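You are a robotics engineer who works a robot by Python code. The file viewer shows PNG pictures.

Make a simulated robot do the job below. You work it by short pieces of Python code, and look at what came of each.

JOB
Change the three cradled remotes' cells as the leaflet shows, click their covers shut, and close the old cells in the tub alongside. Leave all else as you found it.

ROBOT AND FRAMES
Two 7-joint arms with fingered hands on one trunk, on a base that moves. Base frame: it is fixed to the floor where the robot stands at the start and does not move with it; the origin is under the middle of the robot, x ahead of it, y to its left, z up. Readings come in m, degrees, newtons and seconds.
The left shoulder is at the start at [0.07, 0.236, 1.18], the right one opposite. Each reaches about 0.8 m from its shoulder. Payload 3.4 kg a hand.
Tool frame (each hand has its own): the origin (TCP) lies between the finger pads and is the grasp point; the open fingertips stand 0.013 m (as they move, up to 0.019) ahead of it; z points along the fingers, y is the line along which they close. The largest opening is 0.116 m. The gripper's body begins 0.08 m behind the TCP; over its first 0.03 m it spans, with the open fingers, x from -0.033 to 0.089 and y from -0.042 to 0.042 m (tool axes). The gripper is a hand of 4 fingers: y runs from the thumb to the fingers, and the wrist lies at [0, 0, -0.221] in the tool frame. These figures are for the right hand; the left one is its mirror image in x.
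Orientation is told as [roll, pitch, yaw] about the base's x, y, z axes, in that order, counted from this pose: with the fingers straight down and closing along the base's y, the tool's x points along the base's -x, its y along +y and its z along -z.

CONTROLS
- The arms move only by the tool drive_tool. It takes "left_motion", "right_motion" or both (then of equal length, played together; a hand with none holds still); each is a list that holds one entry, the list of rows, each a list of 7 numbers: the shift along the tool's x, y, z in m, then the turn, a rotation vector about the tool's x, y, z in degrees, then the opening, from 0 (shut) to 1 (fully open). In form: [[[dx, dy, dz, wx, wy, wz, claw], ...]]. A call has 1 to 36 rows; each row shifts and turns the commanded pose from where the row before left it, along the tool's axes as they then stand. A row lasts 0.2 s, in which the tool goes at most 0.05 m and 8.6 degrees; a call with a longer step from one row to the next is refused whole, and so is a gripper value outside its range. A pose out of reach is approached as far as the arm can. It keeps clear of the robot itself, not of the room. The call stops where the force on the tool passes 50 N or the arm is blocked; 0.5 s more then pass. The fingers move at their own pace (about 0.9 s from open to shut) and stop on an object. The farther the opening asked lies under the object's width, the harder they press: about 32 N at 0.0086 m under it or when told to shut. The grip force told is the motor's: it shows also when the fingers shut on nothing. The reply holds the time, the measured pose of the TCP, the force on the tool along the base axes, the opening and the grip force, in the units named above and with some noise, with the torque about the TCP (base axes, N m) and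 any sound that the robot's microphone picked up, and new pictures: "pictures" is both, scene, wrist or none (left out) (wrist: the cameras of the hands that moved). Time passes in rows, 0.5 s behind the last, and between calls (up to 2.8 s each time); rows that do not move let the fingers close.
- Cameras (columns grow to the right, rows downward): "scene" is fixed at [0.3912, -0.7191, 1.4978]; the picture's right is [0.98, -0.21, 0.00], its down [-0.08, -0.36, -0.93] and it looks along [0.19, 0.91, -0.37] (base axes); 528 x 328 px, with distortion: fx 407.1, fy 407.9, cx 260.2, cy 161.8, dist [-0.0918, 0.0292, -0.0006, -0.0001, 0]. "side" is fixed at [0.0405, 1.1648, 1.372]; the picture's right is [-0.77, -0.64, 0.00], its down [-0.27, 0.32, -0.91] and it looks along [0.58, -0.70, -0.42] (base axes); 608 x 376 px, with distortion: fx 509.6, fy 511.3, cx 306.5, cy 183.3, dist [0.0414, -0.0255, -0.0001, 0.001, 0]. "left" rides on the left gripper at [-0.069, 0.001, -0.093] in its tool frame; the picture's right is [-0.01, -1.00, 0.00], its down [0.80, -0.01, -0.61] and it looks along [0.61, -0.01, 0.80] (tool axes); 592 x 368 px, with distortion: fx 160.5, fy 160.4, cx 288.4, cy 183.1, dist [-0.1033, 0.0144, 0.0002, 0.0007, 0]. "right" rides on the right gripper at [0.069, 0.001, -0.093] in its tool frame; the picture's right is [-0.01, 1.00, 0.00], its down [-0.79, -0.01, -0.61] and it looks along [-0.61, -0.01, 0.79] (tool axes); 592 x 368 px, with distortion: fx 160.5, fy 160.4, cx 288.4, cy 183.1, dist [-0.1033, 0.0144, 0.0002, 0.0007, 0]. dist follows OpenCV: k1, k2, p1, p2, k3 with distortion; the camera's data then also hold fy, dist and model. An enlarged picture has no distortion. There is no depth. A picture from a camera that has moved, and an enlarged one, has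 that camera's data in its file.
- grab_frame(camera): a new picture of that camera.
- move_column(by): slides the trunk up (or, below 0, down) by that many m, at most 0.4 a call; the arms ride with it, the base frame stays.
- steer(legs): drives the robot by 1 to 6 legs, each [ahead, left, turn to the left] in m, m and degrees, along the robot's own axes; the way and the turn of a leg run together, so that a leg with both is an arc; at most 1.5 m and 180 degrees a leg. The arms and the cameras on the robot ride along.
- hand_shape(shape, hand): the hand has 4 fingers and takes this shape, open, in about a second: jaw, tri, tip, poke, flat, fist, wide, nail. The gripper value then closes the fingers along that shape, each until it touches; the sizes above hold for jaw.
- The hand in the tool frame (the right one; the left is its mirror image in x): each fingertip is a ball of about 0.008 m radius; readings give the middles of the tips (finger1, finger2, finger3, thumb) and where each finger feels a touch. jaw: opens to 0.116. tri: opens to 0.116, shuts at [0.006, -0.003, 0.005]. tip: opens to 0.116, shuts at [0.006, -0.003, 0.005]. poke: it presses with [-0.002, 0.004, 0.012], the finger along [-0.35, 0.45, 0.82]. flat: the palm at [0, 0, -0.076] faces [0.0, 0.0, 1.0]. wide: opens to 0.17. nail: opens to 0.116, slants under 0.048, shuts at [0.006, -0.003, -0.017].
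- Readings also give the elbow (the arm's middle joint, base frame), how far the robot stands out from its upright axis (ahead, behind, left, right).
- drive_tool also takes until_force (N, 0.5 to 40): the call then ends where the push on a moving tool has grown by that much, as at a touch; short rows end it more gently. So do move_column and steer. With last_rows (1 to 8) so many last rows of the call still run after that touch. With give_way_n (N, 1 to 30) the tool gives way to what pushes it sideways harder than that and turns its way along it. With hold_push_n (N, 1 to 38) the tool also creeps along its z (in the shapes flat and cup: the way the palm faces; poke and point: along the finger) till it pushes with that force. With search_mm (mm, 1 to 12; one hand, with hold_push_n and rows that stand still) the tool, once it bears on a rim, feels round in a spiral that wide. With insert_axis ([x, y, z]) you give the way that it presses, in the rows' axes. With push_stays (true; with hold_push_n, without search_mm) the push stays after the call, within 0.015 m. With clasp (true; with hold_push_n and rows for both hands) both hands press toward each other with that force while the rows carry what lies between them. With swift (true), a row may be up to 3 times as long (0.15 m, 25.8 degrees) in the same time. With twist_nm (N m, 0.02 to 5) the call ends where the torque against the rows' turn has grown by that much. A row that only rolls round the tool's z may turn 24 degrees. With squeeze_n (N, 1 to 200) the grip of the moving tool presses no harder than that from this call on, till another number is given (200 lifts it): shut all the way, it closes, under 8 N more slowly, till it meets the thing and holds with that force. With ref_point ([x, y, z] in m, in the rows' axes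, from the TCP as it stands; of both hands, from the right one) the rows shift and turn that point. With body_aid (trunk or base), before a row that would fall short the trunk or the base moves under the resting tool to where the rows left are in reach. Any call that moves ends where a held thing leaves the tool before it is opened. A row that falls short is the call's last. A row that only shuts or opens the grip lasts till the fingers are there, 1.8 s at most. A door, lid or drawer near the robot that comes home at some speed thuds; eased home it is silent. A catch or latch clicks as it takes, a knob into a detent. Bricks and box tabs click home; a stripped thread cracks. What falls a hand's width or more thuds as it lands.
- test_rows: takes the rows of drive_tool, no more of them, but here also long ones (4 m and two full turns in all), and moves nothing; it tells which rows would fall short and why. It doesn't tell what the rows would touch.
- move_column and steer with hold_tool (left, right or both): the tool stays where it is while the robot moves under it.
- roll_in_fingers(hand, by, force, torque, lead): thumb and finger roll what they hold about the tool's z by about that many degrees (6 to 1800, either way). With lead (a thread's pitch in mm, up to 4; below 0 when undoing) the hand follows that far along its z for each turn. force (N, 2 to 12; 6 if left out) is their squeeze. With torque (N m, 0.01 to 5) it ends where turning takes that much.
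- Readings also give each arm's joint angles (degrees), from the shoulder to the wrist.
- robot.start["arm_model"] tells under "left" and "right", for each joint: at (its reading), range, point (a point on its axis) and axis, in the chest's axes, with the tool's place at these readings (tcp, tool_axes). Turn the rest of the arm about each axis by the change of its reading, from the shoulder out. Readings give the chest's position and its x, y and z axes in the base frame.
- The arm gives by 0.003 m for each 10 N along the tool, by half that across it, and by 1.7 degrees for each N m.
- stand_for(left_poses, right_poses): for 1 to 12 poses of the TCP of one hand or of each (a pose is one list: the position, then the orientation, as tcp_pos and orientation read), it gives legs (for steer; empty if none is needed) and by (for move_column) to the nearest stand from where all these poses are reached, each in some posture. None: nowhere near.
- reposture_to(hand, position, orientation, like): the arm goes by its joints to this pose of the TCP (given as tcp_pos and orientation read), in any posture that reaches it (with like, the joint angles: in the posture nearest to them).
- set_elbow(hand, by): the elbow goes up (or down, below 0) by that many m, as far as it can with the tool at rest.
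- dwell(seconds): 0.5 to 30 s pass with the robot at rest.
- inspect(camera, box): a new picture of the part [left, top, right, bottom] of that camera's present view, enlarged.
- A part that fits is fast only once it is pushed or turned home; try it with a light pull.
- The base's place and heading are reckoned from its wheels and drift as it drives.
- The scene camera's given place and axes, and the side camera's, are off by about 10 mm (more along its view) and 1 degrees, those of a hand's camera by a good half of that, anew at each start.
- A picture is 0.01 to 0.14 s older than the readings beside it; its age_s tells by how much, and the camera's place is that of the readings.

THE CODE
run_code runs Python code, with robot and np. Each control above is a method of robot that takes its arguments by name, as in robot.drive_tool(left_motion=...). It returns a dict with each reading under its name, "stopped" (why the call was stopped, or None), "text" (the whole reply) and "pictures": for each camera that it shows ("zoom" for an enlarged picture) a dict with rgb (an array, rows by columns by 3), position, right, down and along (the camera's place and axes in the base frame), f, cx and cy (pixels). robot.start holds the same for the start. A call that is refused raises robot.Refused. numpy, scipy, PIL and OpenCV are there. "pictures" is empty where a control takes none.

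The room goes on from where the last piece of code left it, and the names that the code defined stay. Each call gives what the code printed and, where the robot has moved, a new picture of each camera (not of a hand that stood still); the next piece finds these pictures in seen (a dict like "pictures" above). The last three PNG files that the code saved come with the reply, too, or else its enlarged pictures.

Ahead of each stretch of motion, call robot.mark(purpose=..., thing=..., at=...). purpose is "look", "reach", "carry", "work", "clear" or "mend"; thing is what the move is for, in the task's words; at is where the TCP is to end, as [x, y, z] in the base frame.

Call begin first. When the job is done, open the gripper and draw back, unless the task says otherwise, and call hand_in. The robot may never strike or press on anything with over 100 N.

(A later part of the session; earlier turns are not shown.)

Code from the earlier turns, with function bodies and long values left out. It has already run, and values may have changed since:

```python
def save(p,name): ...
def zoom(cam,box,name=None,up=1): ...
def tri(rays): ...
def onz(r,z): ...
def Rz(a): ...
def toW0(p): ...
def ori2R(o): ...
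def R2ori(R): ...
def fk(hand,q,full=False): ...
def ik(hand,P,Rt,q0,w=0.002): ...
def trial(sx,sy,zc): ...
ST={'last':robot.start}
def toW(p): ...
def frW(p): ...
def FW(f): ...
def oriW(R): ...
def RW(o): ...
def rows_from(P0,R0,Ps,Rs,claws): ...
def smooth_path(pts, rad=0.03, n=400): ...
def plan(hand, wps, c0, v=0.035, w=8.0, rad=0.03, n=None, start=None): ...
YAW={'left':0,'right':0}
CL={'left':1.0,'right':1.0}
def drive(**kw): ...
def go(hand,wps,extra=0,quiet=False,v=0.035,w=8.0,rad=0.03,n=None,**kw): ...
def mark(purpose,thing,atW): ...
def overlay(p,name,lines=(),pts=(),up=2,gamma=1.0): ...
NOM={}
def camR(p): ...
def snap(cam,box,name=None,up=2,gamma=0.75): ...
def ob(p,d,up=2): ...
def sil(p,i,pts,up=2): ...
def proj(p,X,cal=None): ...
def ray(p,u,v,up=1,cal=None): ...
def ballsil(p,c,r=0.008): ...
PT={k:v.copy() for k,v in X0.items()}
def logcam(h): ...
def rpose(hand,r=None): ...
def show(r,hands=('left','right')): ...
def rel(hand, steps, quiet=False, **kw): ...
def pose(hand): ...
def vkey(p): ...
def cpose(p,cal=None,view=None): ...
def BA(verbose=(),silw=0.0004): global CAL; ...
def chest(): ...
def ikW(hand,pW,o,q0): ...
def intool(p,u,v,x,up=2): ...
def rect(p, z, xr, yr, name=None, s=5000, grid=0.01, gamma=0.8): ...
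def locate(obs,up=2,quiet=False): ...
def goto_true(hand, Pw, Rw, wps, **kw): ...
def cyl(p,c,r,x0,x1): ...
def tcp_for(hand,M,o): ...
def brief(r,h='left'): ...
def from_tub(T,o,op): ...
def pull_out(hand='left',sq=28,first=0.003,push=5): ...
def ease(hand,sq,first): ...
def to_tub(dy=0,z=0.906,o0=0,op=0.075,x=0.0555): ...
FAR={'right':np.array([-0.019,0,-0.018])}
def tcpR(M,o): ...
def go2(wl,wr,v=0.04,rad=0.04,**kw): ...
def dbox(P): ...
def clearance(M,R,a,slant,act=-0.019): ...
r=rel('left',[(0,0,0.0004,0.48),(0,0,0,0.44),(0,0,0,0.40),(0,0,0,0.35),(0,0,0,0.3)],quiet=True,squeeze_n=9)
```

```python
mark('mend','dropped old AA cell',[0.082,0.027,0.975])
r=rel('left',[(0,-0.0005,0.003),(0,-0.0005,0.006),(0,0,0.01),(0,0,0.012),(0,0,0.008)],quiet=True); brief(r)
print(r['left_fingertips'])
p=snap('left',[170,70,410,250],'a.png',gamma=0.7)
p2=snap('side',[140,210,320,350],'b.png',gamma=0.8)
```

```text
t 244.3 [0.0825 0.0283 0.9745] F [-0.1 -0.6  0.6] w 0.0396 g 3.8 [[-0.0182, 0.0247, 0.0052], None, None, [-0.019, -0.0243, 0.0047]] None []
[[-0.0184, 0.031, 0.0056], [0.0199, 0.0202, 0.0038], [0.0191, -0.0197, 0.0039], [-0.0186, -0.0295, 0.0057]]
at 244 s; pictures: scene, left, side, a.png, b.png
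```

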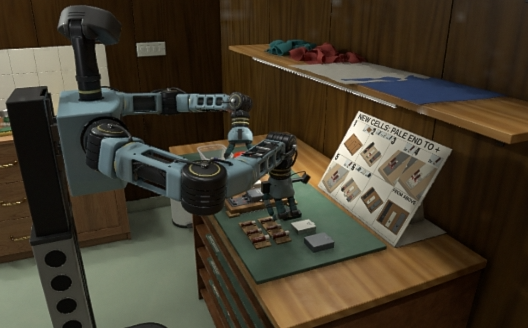

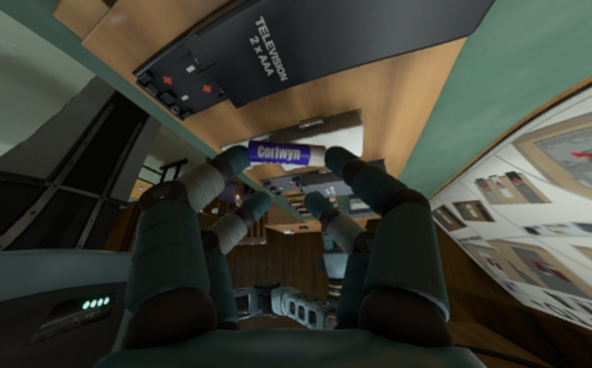

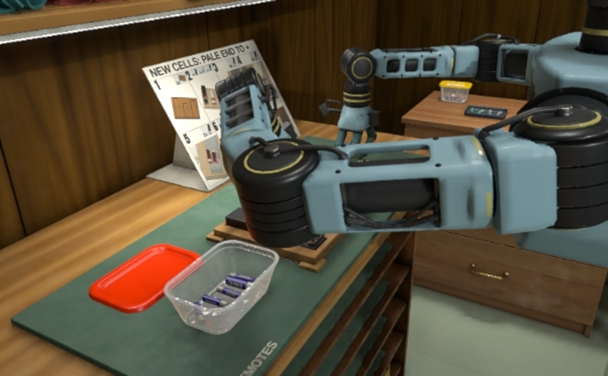

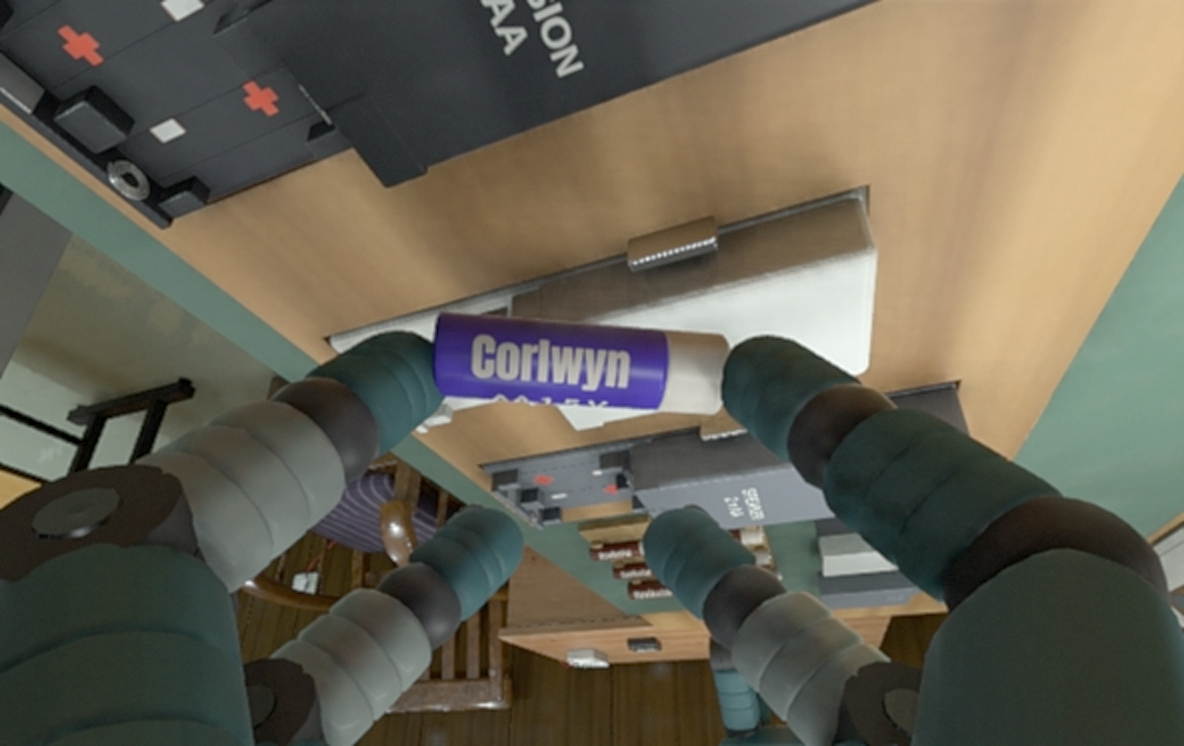

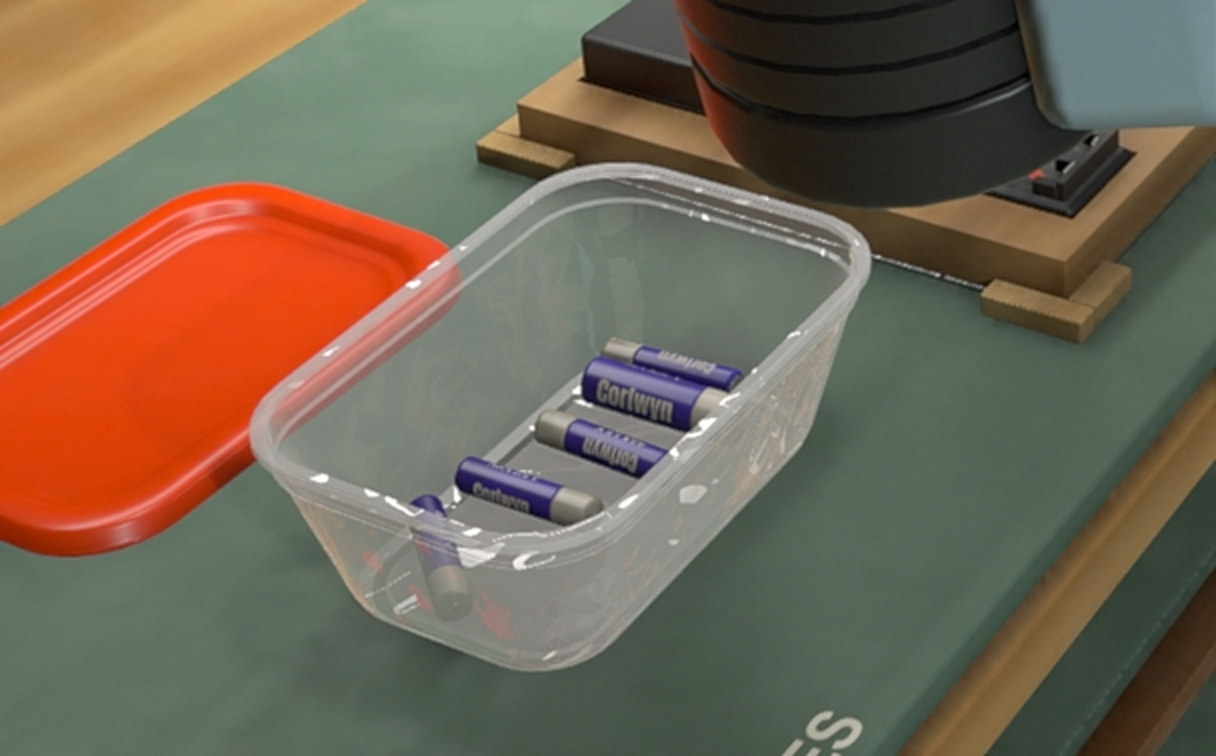

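```python
mark('carry','old cell to the tub',[0.058,0.2775,0.926])
r=go('left',[([0.08,0.08,0.99],[0,22,56],0.27),([0.058,0.2775,0.992],0,0.27),([0.058,0.2775,0.94],0,0.27)],v=0.03,w=6,rad=0.04,quiet=True); brief(r)
assert r['stopped'] is None
r=rel('left',[(0,0,-0.005),(0,0,-0.005),(0,0,-0.004)],quiet=True,until_force=2.5); brief(r)
p=snap('left',[150,60,430,260],'a.png',gamma=0.7)
p2=snap('side',[140,210,320,350],'b.png',gamma=0.8)
```

```text
t 248.8 [0.0564 0.2785 0.9401] F [ 0.3  0.6 -0.2] w 0.0401 g 4.2 [[-0.0175, 0.0247, 0.0048], None, None, [-0.0188, -0.0237, 0.0052]] None []
  t 249.9 [0.0575 0.2789 0.9275] F [-0.2 -0.3  0.4] w 0.0398 g 4.0 [[-0.0183, 0.0245, 0.0047], None, None, [-0.019, -0.0232, 0.0054]] None []
at 250 s; pictures: scene, left, side, a.png, b.png
```

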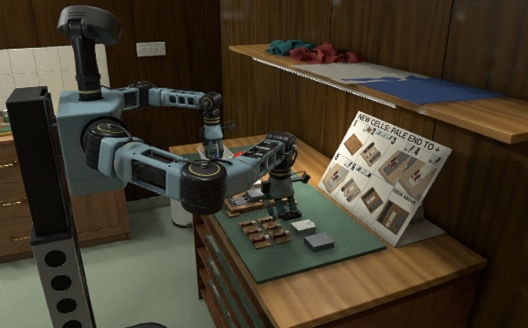

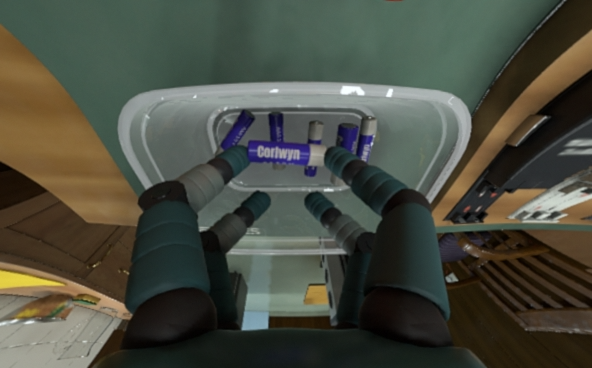

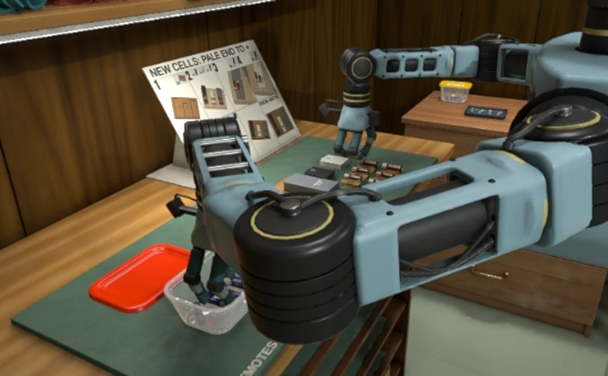

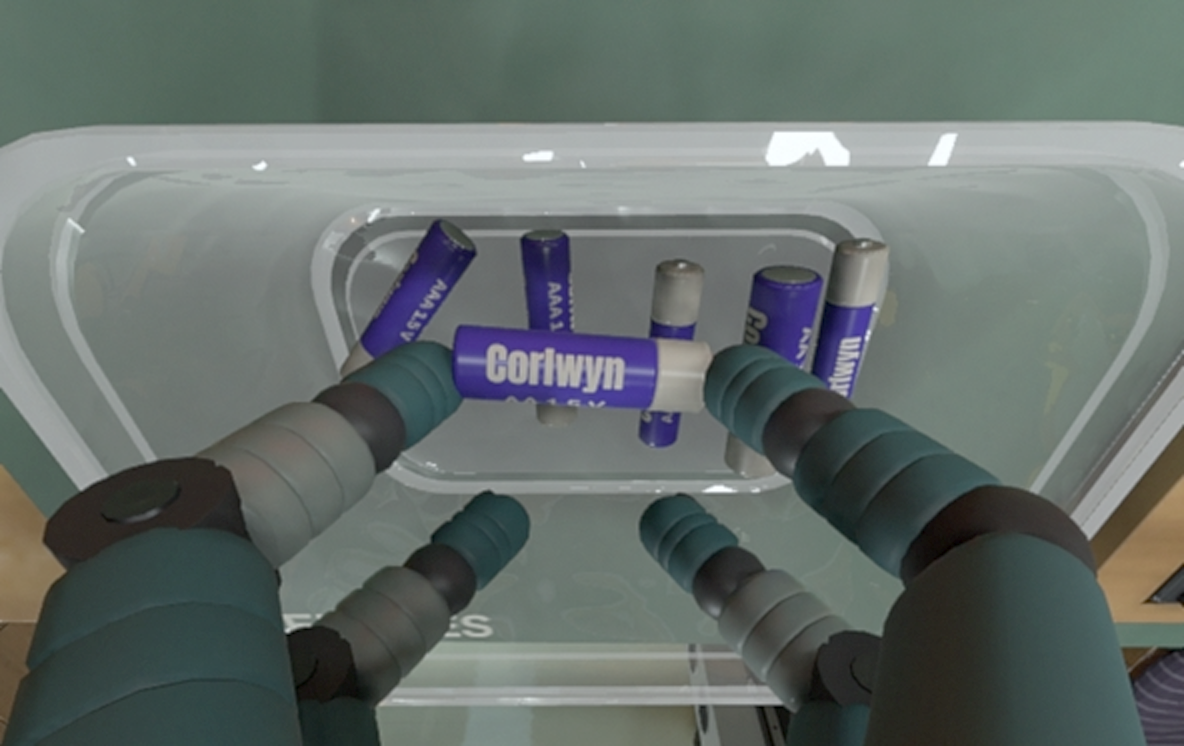

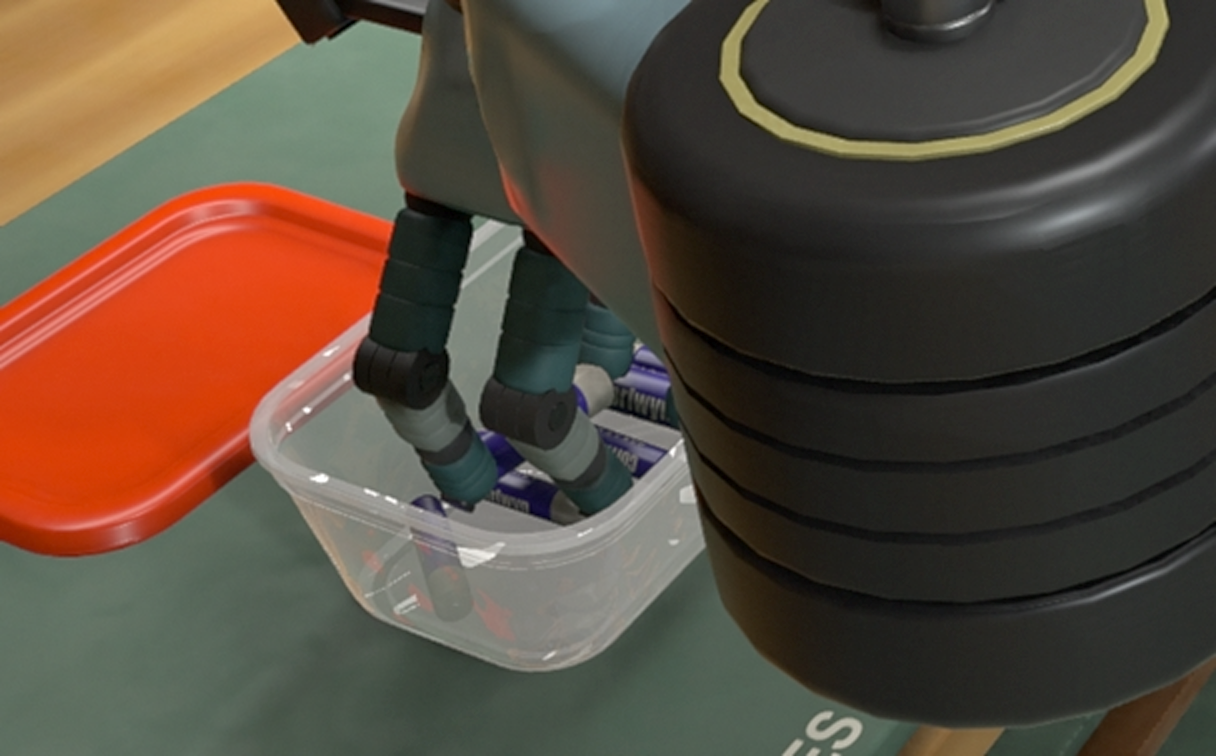

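```python
r=rel('left',[(0,0,-0.004),(0,0,-0.004)],quiet=True,until_force=2.5); brief(r)
mark('clear','old cell in the tub',[0.11,0.29,1.025])
r=rel('left',[(0,0,0,0.45),(0,0,0,0.5)],quiet=True,squeeze_n=200); brief(r)
P,R=pose('left'); p=toW(P)
r=go('left',[([p[0]+0.003,p[1],0.995],0,0.5),([0.11,0.29,1.025],90,1.0)],v=0.04,rad=0.025,quiet=True); brief(r)
p=snap('left',[130,40,470,330],'a.png',gamma=0.7)
p2=snap('side',[60,210,320,350],'b.png',gamma=0.8)
```

```text
t 251.2 [0.0576 0.2782 0.9219] F [-0.4  0.2  0.1] w 0.0391 g 5.1 [[-0.0177, 0.0251, 0.0051], None, None, [-0.0182, -0.0251, 0.005]] stopped in row 2 (left hand): the force on the tool changed by as much as was asked; the commanded pose now lies on the row's line, as far along as the tool got []
  t 252.9 [0.0572 0.2781 0.9214] F [0.2 0.2 0. ] w 0.0573 g 0.1 [None, None, None, [-0.0229, -0.0395, 0.0129]] None []
  t 257.8 [0.1098 0.2893 1.0231] F [-0.4 -1.   0.8] w 0.1159 g 0.0 None None []
at 258 s; pictures: scene, left, side, a.png, b.png
```

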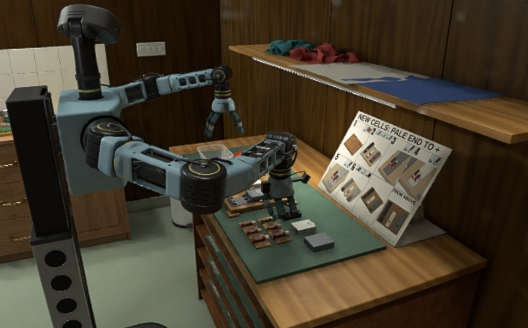

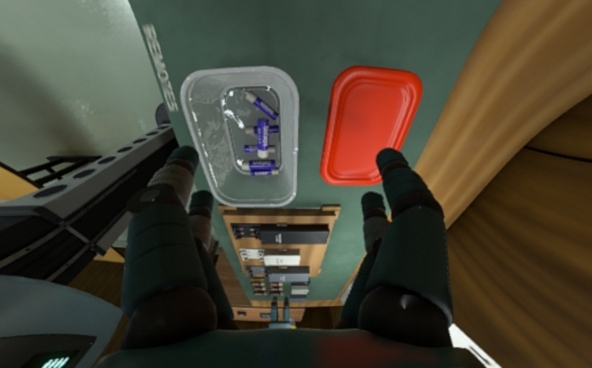

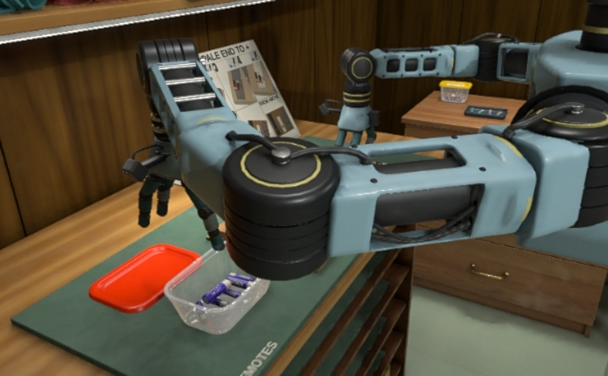

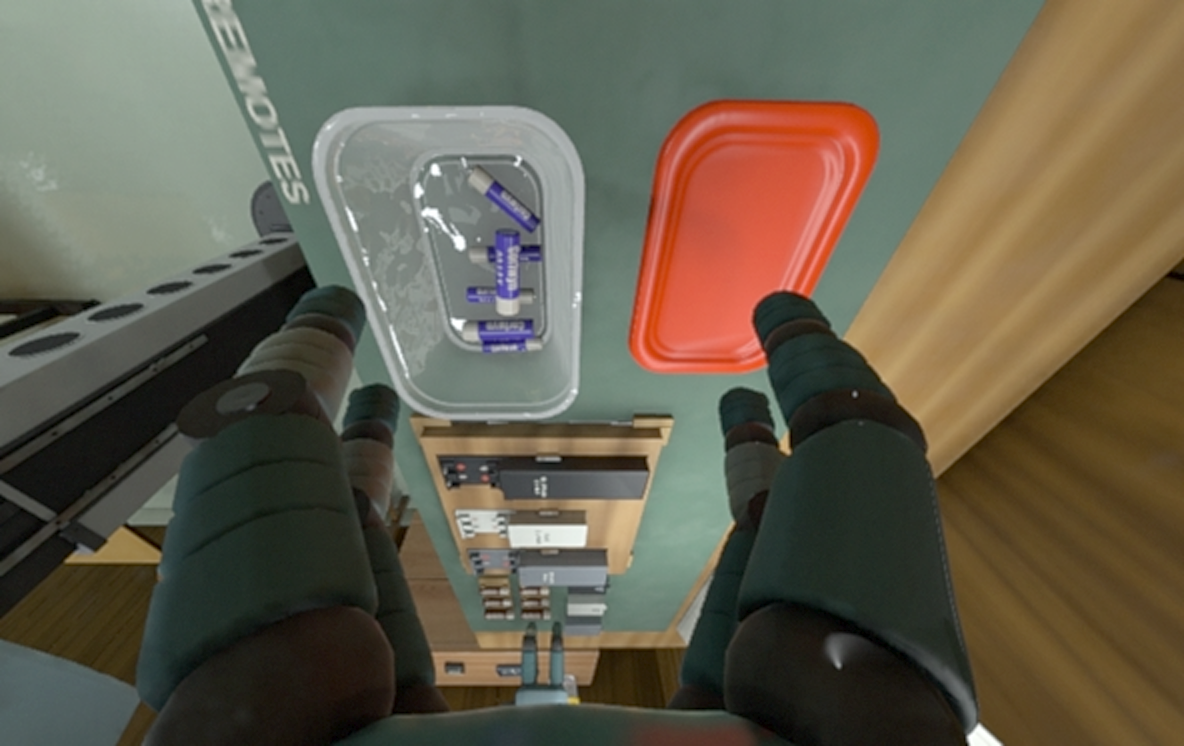

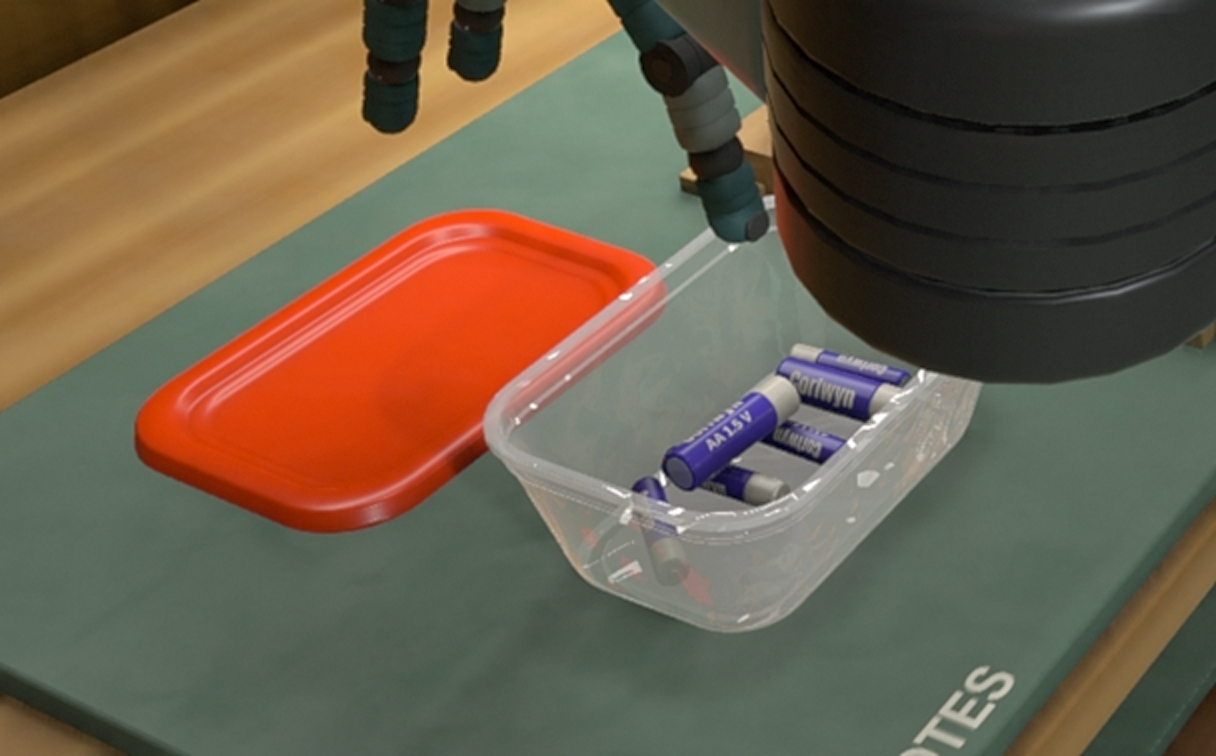

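```python
print(toW(pose('right')[0]), oriW(pose('right')[1]))
p=snap('right',[195,100,385,255],'a.png',gamma=0.7)
names=['a1n','a1f','a2n','a2f','aa_n_minus','aa_f_minus']
for k in names: print(k,toW(PT[k]).round(4),((proj(p,PT[k])[0]+0.5)*2-0.5).round(0))
pl=snap('left',[240,225,330,315],'b.png',gamma=0.7)
ps=snap('scene',[220,180,350,265],'c.png',gamma=0.8)
```

```text
[ 0.0908 -0.2607  0.9263] [   0.1775    0.0649 -179.9307]
a1n [-0.008  -0.2158  0.9044] [391. 644.]
a1f [ 0.0519 -0.2155  0.9044] [341. 484.]
a2n [-0.0079 -0.2609  0.9043] [558. 642.]
a2f [ 0.0518 -0.2604  0.9045] [546. 482.]
aa_n_minus [-0.0106 -0.3057  0.9063] [724. 652.]
aa_f_minus [ 0.0489 -0.3054  0.9066] [752. 495.]
at 258 s; pictures: a.png, b.png, c.png
```

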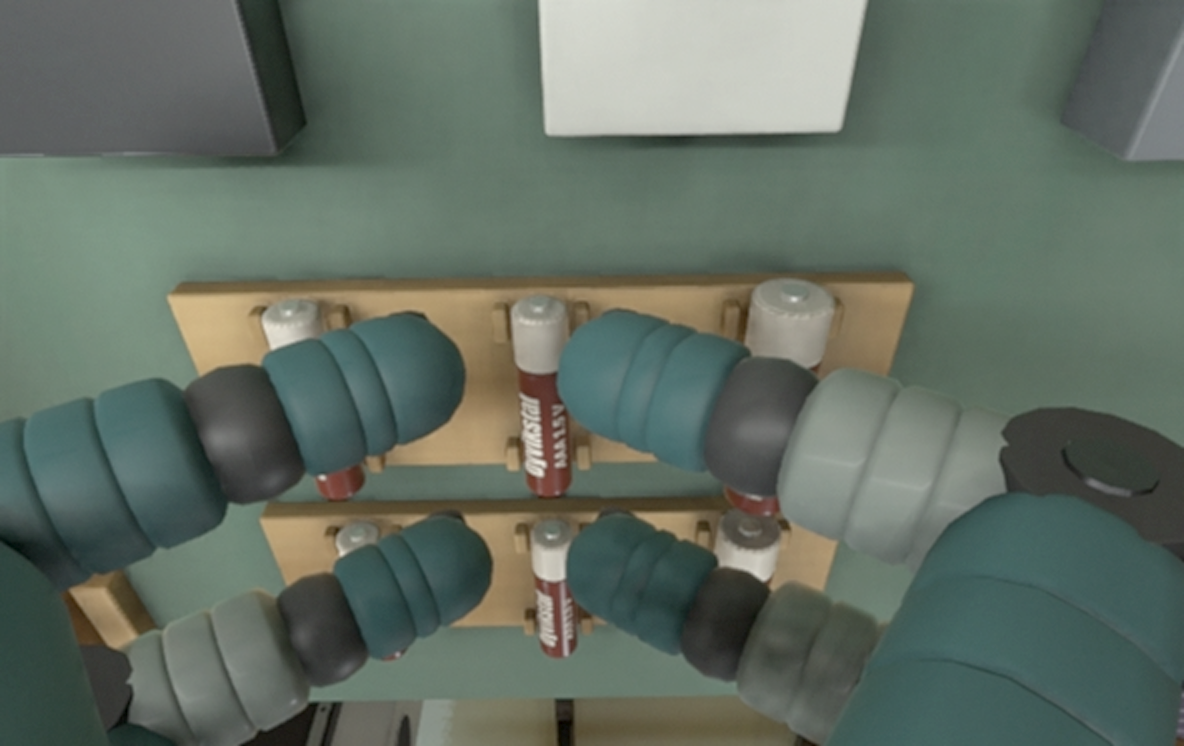

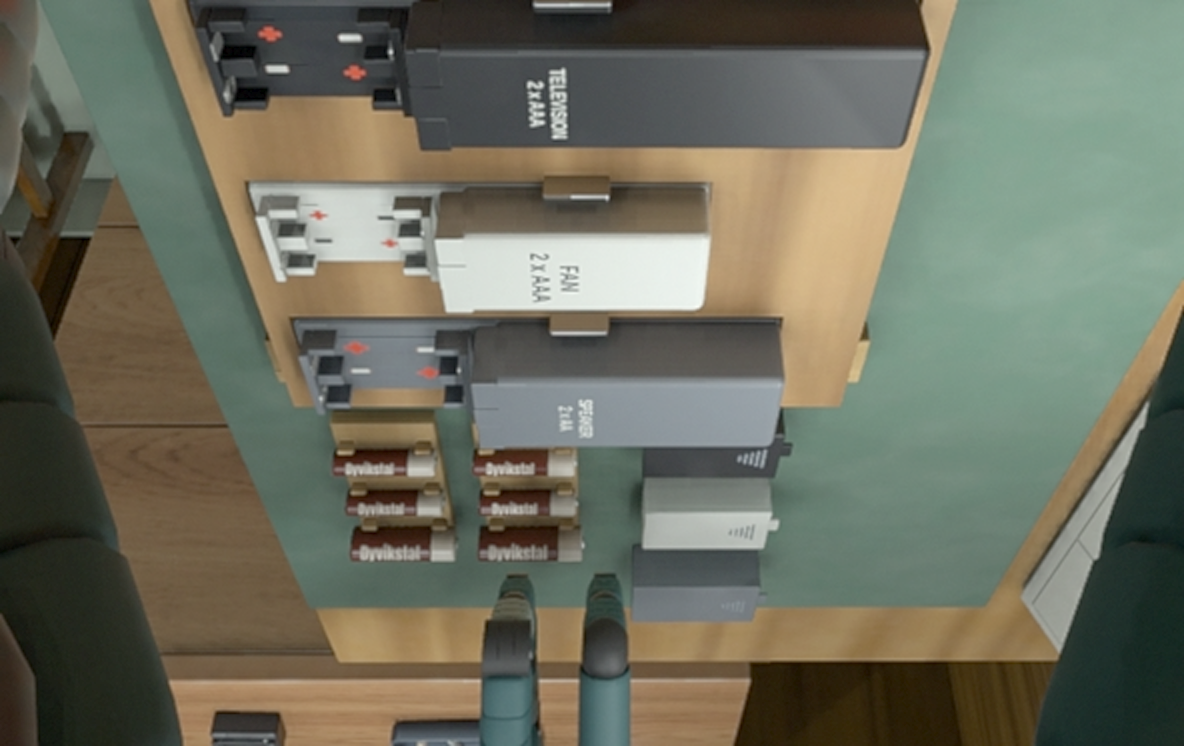

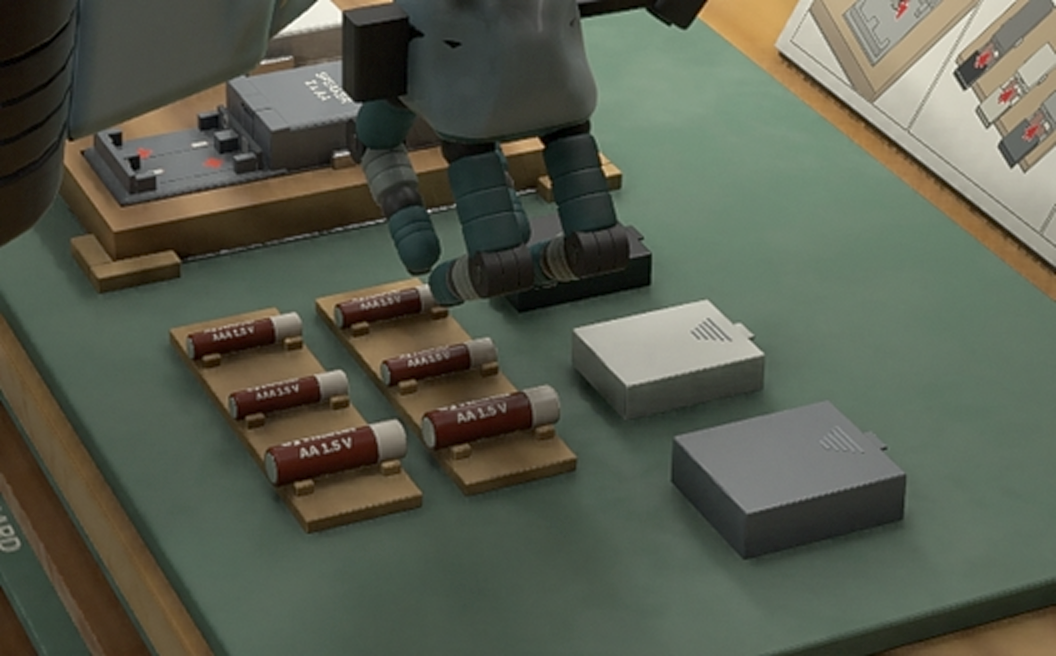

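```python
def tipov(p,name='a.png',extra=(),gamma=0.7):
    o,M=cpose(p,None,{}); L=[]
    for t in p['tips']:
        c=p['P']+p['R']@t; d=(c-o)/np.linalg.norm(c-o); e1=np.cross(d,M[:,0]); e1/=np.linalg.norm(e1); e2=np.cross(d,e1)
        X=np.array([c+0.008*(np.cos(a)*e1+np.sin(a)*e2) for a in np.linspace(0,2*np.pi,40)])
        Y=(X-o)@M; L.append(np.c_[p['cx']+p['f']*Y[:,0]/Y[:,2],p['cy']+p['f']*Y[:,1]/Y[:,2]])
    overlay(p,name,lines=L+list(extra),gamma=gamma)
def cellov(p,x0,x1,y,z,r):
    L=[]
    for x in (x0,x1):
        L.append(proj(p,np.array([frW([x,y+r*np.cos(a),z+r*np.sin(a)]) for a in np.linspace(0,2*np.pi,30)])))
    return L
ex=[]
for x0,y,z,r_,l in [(0.052,-0.2155,0.9044,0.00525,0.0435),(0.052,-0.2605,0.9044,0.00525,0.0435),(0.0489,-0.3055,0.9065,0.00725,0.0495),(-0.008,-0.2158,0.9044,0.00525,0.0435),(-0.008,-0.2609,0.9044,0.00525,0.0435),(-0.0106,-0.3057,0.9065,0.00725,0.0495)]:
    ex+=cellov(p,x0,x0+l,y,z,r_)
tipov(p,'a.png',ex)
print(NOM['right'])
```

```text
(array([ 0.0693,  0.0003, -0.0941]), array([[-0.0086, -0.7946, -0.6071],
       [ 1.    , -0.0081, -0.0037],
       [-0.002 , -0.6071,  0.7947]]))
at 258 s; pictures: a.png
```

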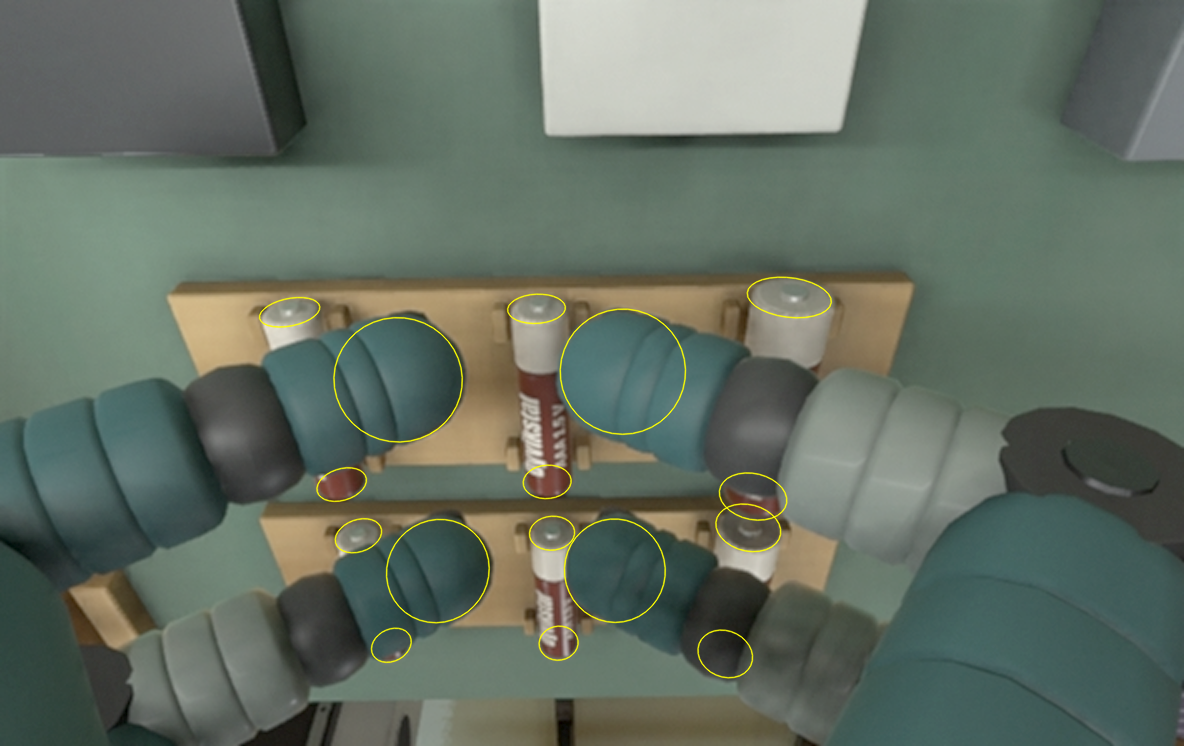

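```python
mark('reach','new AAA cell',[0.0915,-0.2605,0.887])
r=go('right',[([0.0918,-0.2605,0.893],-180,0.1)],v=0.015,quiet=True); brief(r,'right')
P,R=pose('right'); q=toW(P)
r=rel('right',[(0.0918-q[0],-0.2605-q[1],-0.003),(0,0,-0.002),(0,0,-0.002),(0,0,-0.002)],quiet=True,until_force=3.5); brief(r,'right')
print(r['right_fingertips'])
p=snap('right',[205,115,365,235]); tipov(p,'a.png')
ps=snap('scene',[220,180,350,265],'c.png',gamma=0.8)
```

```text
t 259.1 [ 0.0922 -0.2605  0.8927] F [ 0.3 -1.1 -1. ] w 0.0113 g 0.2 None None []
  t 260.4 [ 0.0915 -0.2595  0.8894] F [ 0.5 -0.3  1. ] w 0.0114 g 0.0 [None, None, [-0.0181, -0.0109, -0.0098], None] stopped in row 4 (right hand): the force on the tool changed by as much as was asked; the commanded pose now lies on the row's line, as far along as the tool got []
[[0.0185, 0.014, -0.0168], [-0.0188, 0.0141, -0.0181], [-0.0191, -0.0129, -0.0189], [0.0177, -0.0147, -0.0168]]
at 260 s; pictures: scene, right, side, a.png, c.png
```

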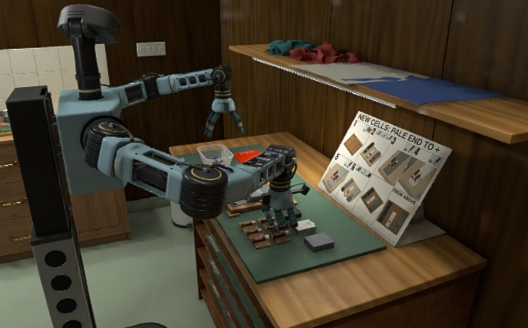

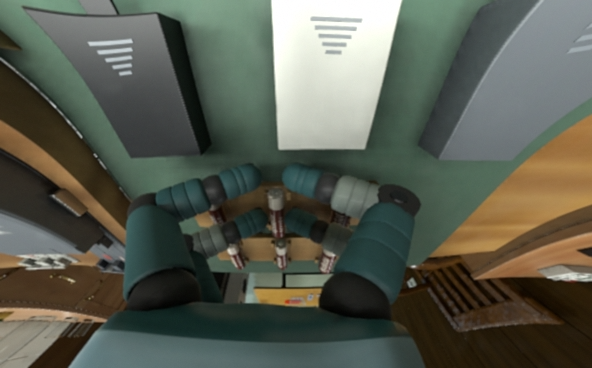

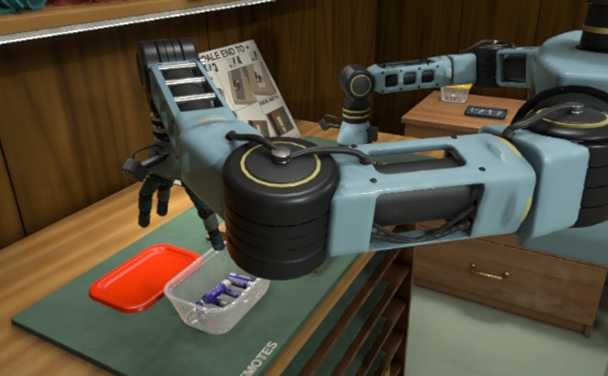

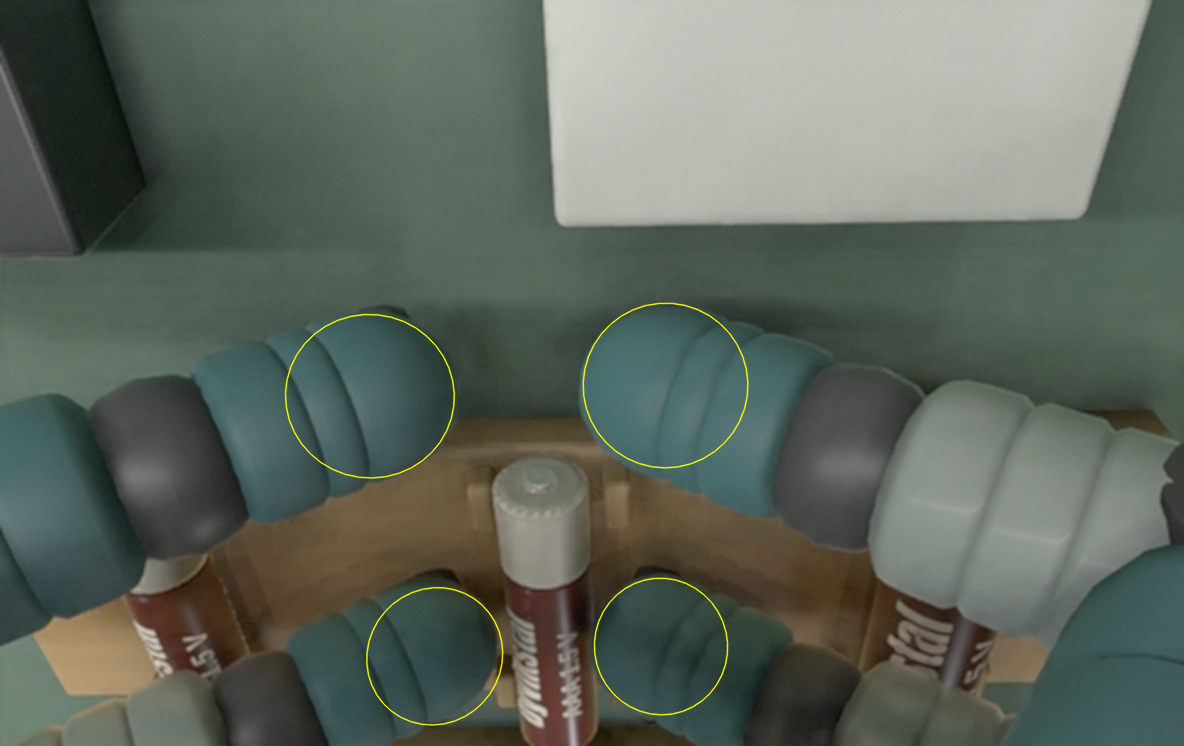

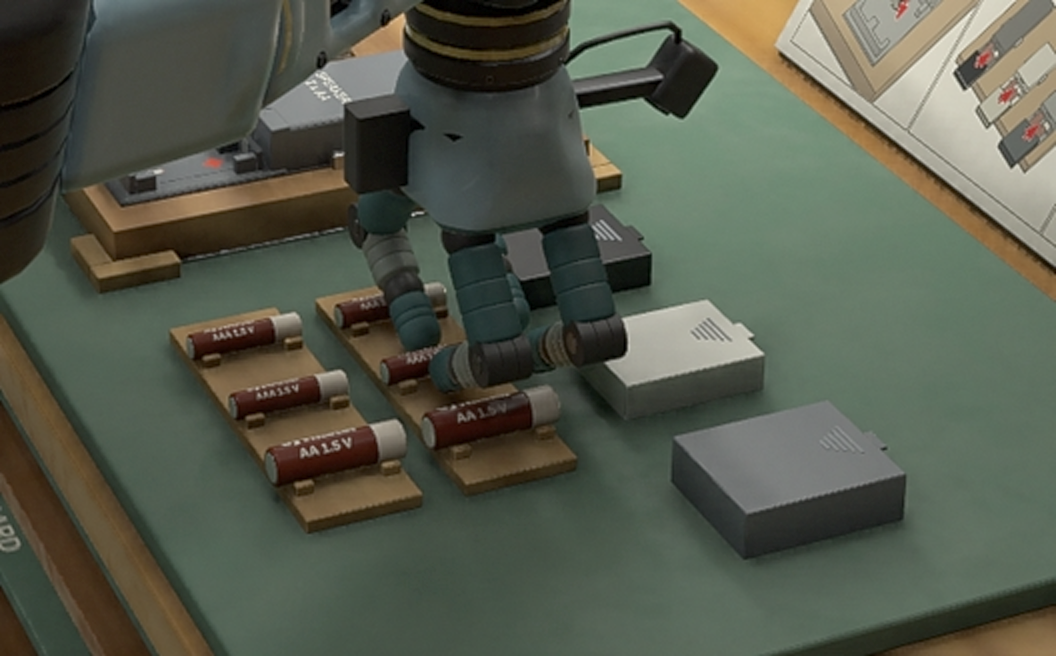

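```python
r=rel('right',[(0,0,0,0.07),(0,0,0,0.03),(0,0,0,0),(0,0,0,0)],quiet=True,squeeze_n=8,hold_push_n=3); brief(r,'right'); print(r['right_fingertips'])
mark('carry','new AAA cell to the TV remote',[0.0085,0.0991,0.925])
r=rel('right',[(0,0,0.004),(0,0,0.008),(0,0,0.008)],quiet=True); brief(r,'right'); print(r['right_fingertips'])
p=snap('right',[205,115,365,235]); tipov(p,'a.png')
ps=snap('scene',[240,190,310,245],'c.png',gamma=0.8)
pl=snap('left',[250,265,310,315],'b.png',gamma=0.7)
```

```text
t 266.6 [ 0.0914 -0.2598  0.8889] F [-0.4 -0.1  3.6] w 0.0061 g 4.8 [None, [-0.0185, 0.0051, -0.0159], [-0.019, -0.0038, -0.0146], None] None []
[[0.019, 0.0077, -0.0193], [-0.0191, 0.01, -0.0185], [-0.0187, -0.0103, -0.0187], [0.0183, -0.0095, -0.0185]]
  t 267.8 [ 0.0916 -0.2601  0.9084] F [-0.6  0.  -0.2] w 0.0 g 5.9 None None []
[[0.0192, 0.0067, -0.0175], [-0.0192, 0.0075, -0.0175], [-0.019, -0.0066, -0.017], [0.0171, -0.0069, -0.0174]]
at 268 s; pictures: scene, right, side, a.png, c.png, b.png
```

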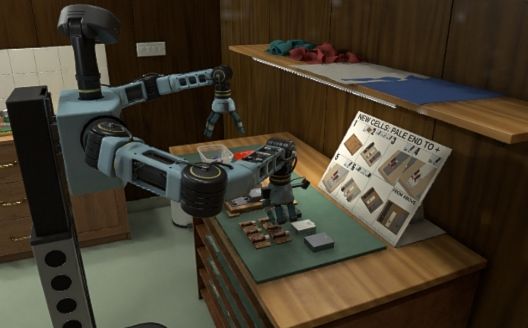

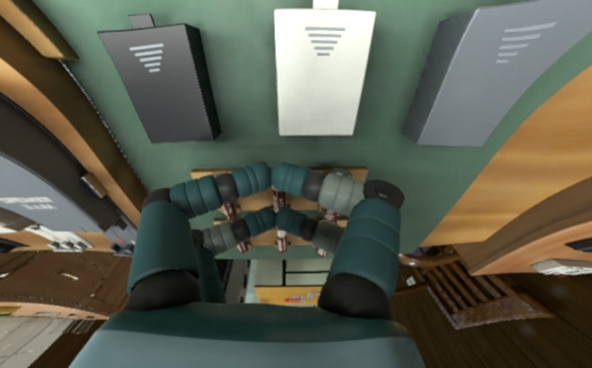

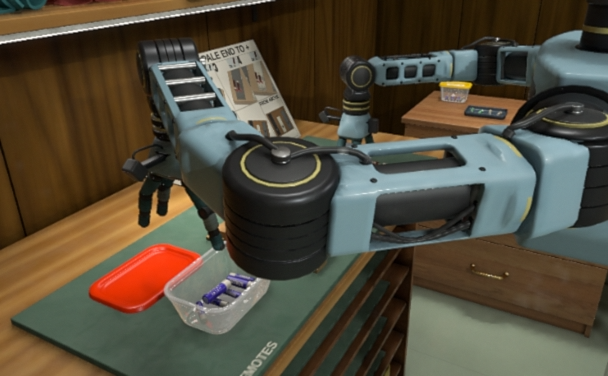

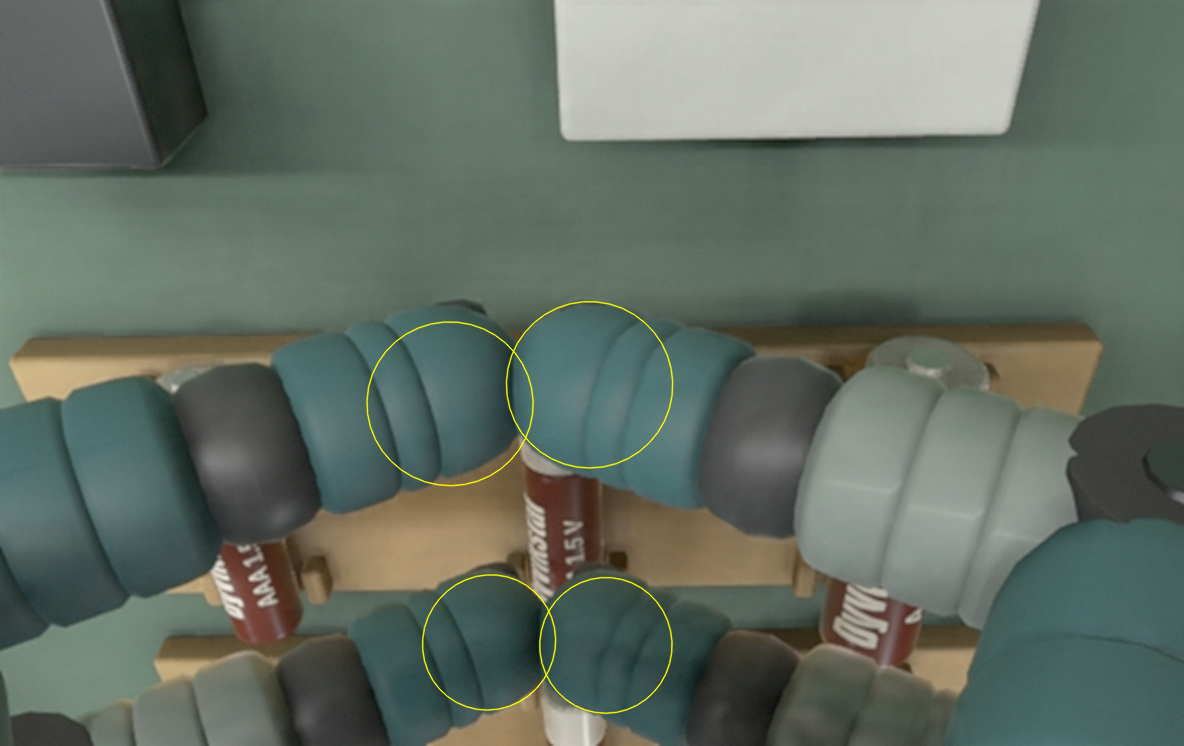

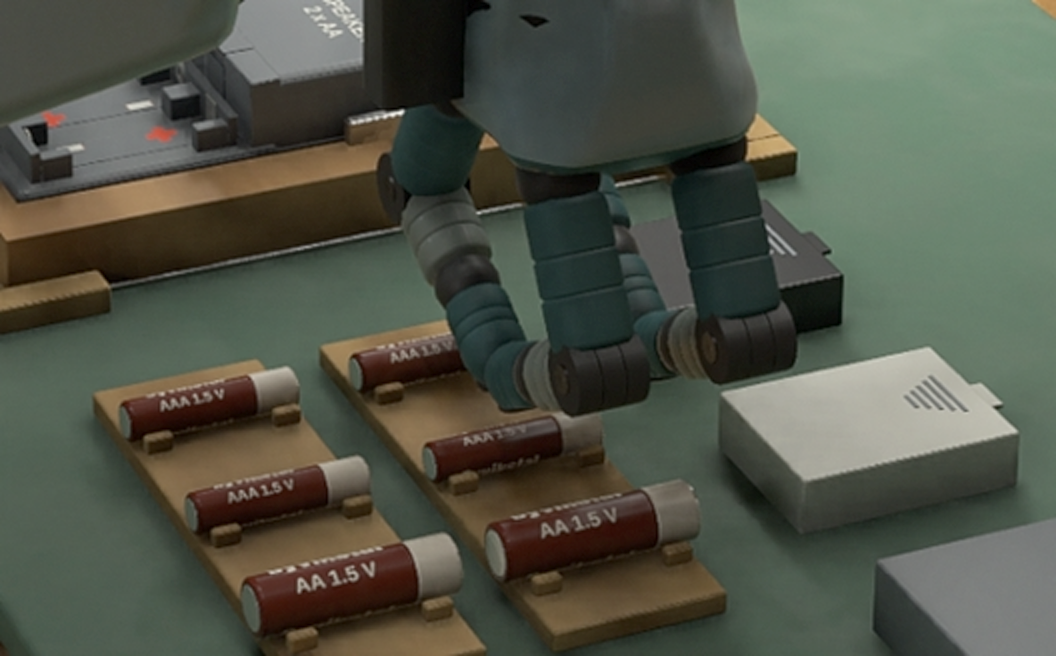

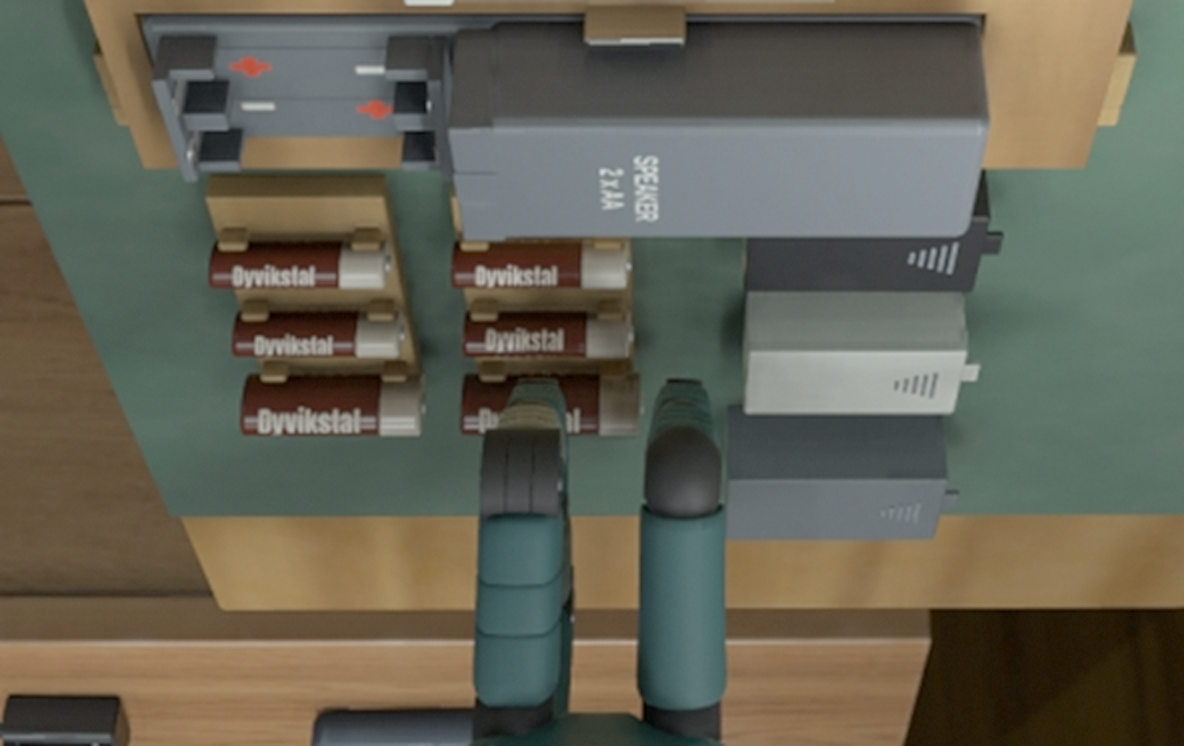

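```python
mark('mend','new AAA cell',[0.0918,-0.2603,0.8865])
r=go('right',[([0.0918,-0.2605,0.902],-180,0.1),([0.0918,-0.2605,0.892],-180,0.1)],v=0.008,rad=0.003,quiet=True,squeeze_n=10); brief(r,'right')
P,R=pose('right'); q=toW(P)
r=rel('right',[(0.0918-q[0],-0.2605-q[1],-0.003),(0,0,-0.002),(0,0,-0.002),(0,0,-0.002)],quiet=True,until_force=7); brief(r,'right')
print(r['right_fingertips'])
p=snap('right',[205,115,365,235]); P0=p; tipov(p,'a.png',cellov(p,0.052,0.0955,-0.2605,0.9044,0.00525))
pl=snap('left',[255,275,300,310],'b.png',gamma=0.7)
```

```text
t 269.1 [ 0.0923 -0.2604  0.892 ] F [-0.3 -0.6 -0.9] w 0.0116 g 0.0 None None []
  t 270.5 [ 0.0917 -0.2608  0.8883] F [-0.7 -0.8  2.8] w 0.0115 g 0.0 [None, [-0.0182, 0.01, -0.0089], [-0.0184, -0.0106, -0.009], None] stopped in row 4 (right hand): the force on the tool changed by as much as was asked; the commanded pose now lies on the row's line, as far along as the tool got []
[[0.0193, 0.0135, -0.017], [-0.0193, 0.0123, -0.0178], [-0.0176, -0.0125, -0.0183], [0.0182, -0.0135, -0.0185]]
at 270 s; pictures: scene, right, side, a.png, b.png
```

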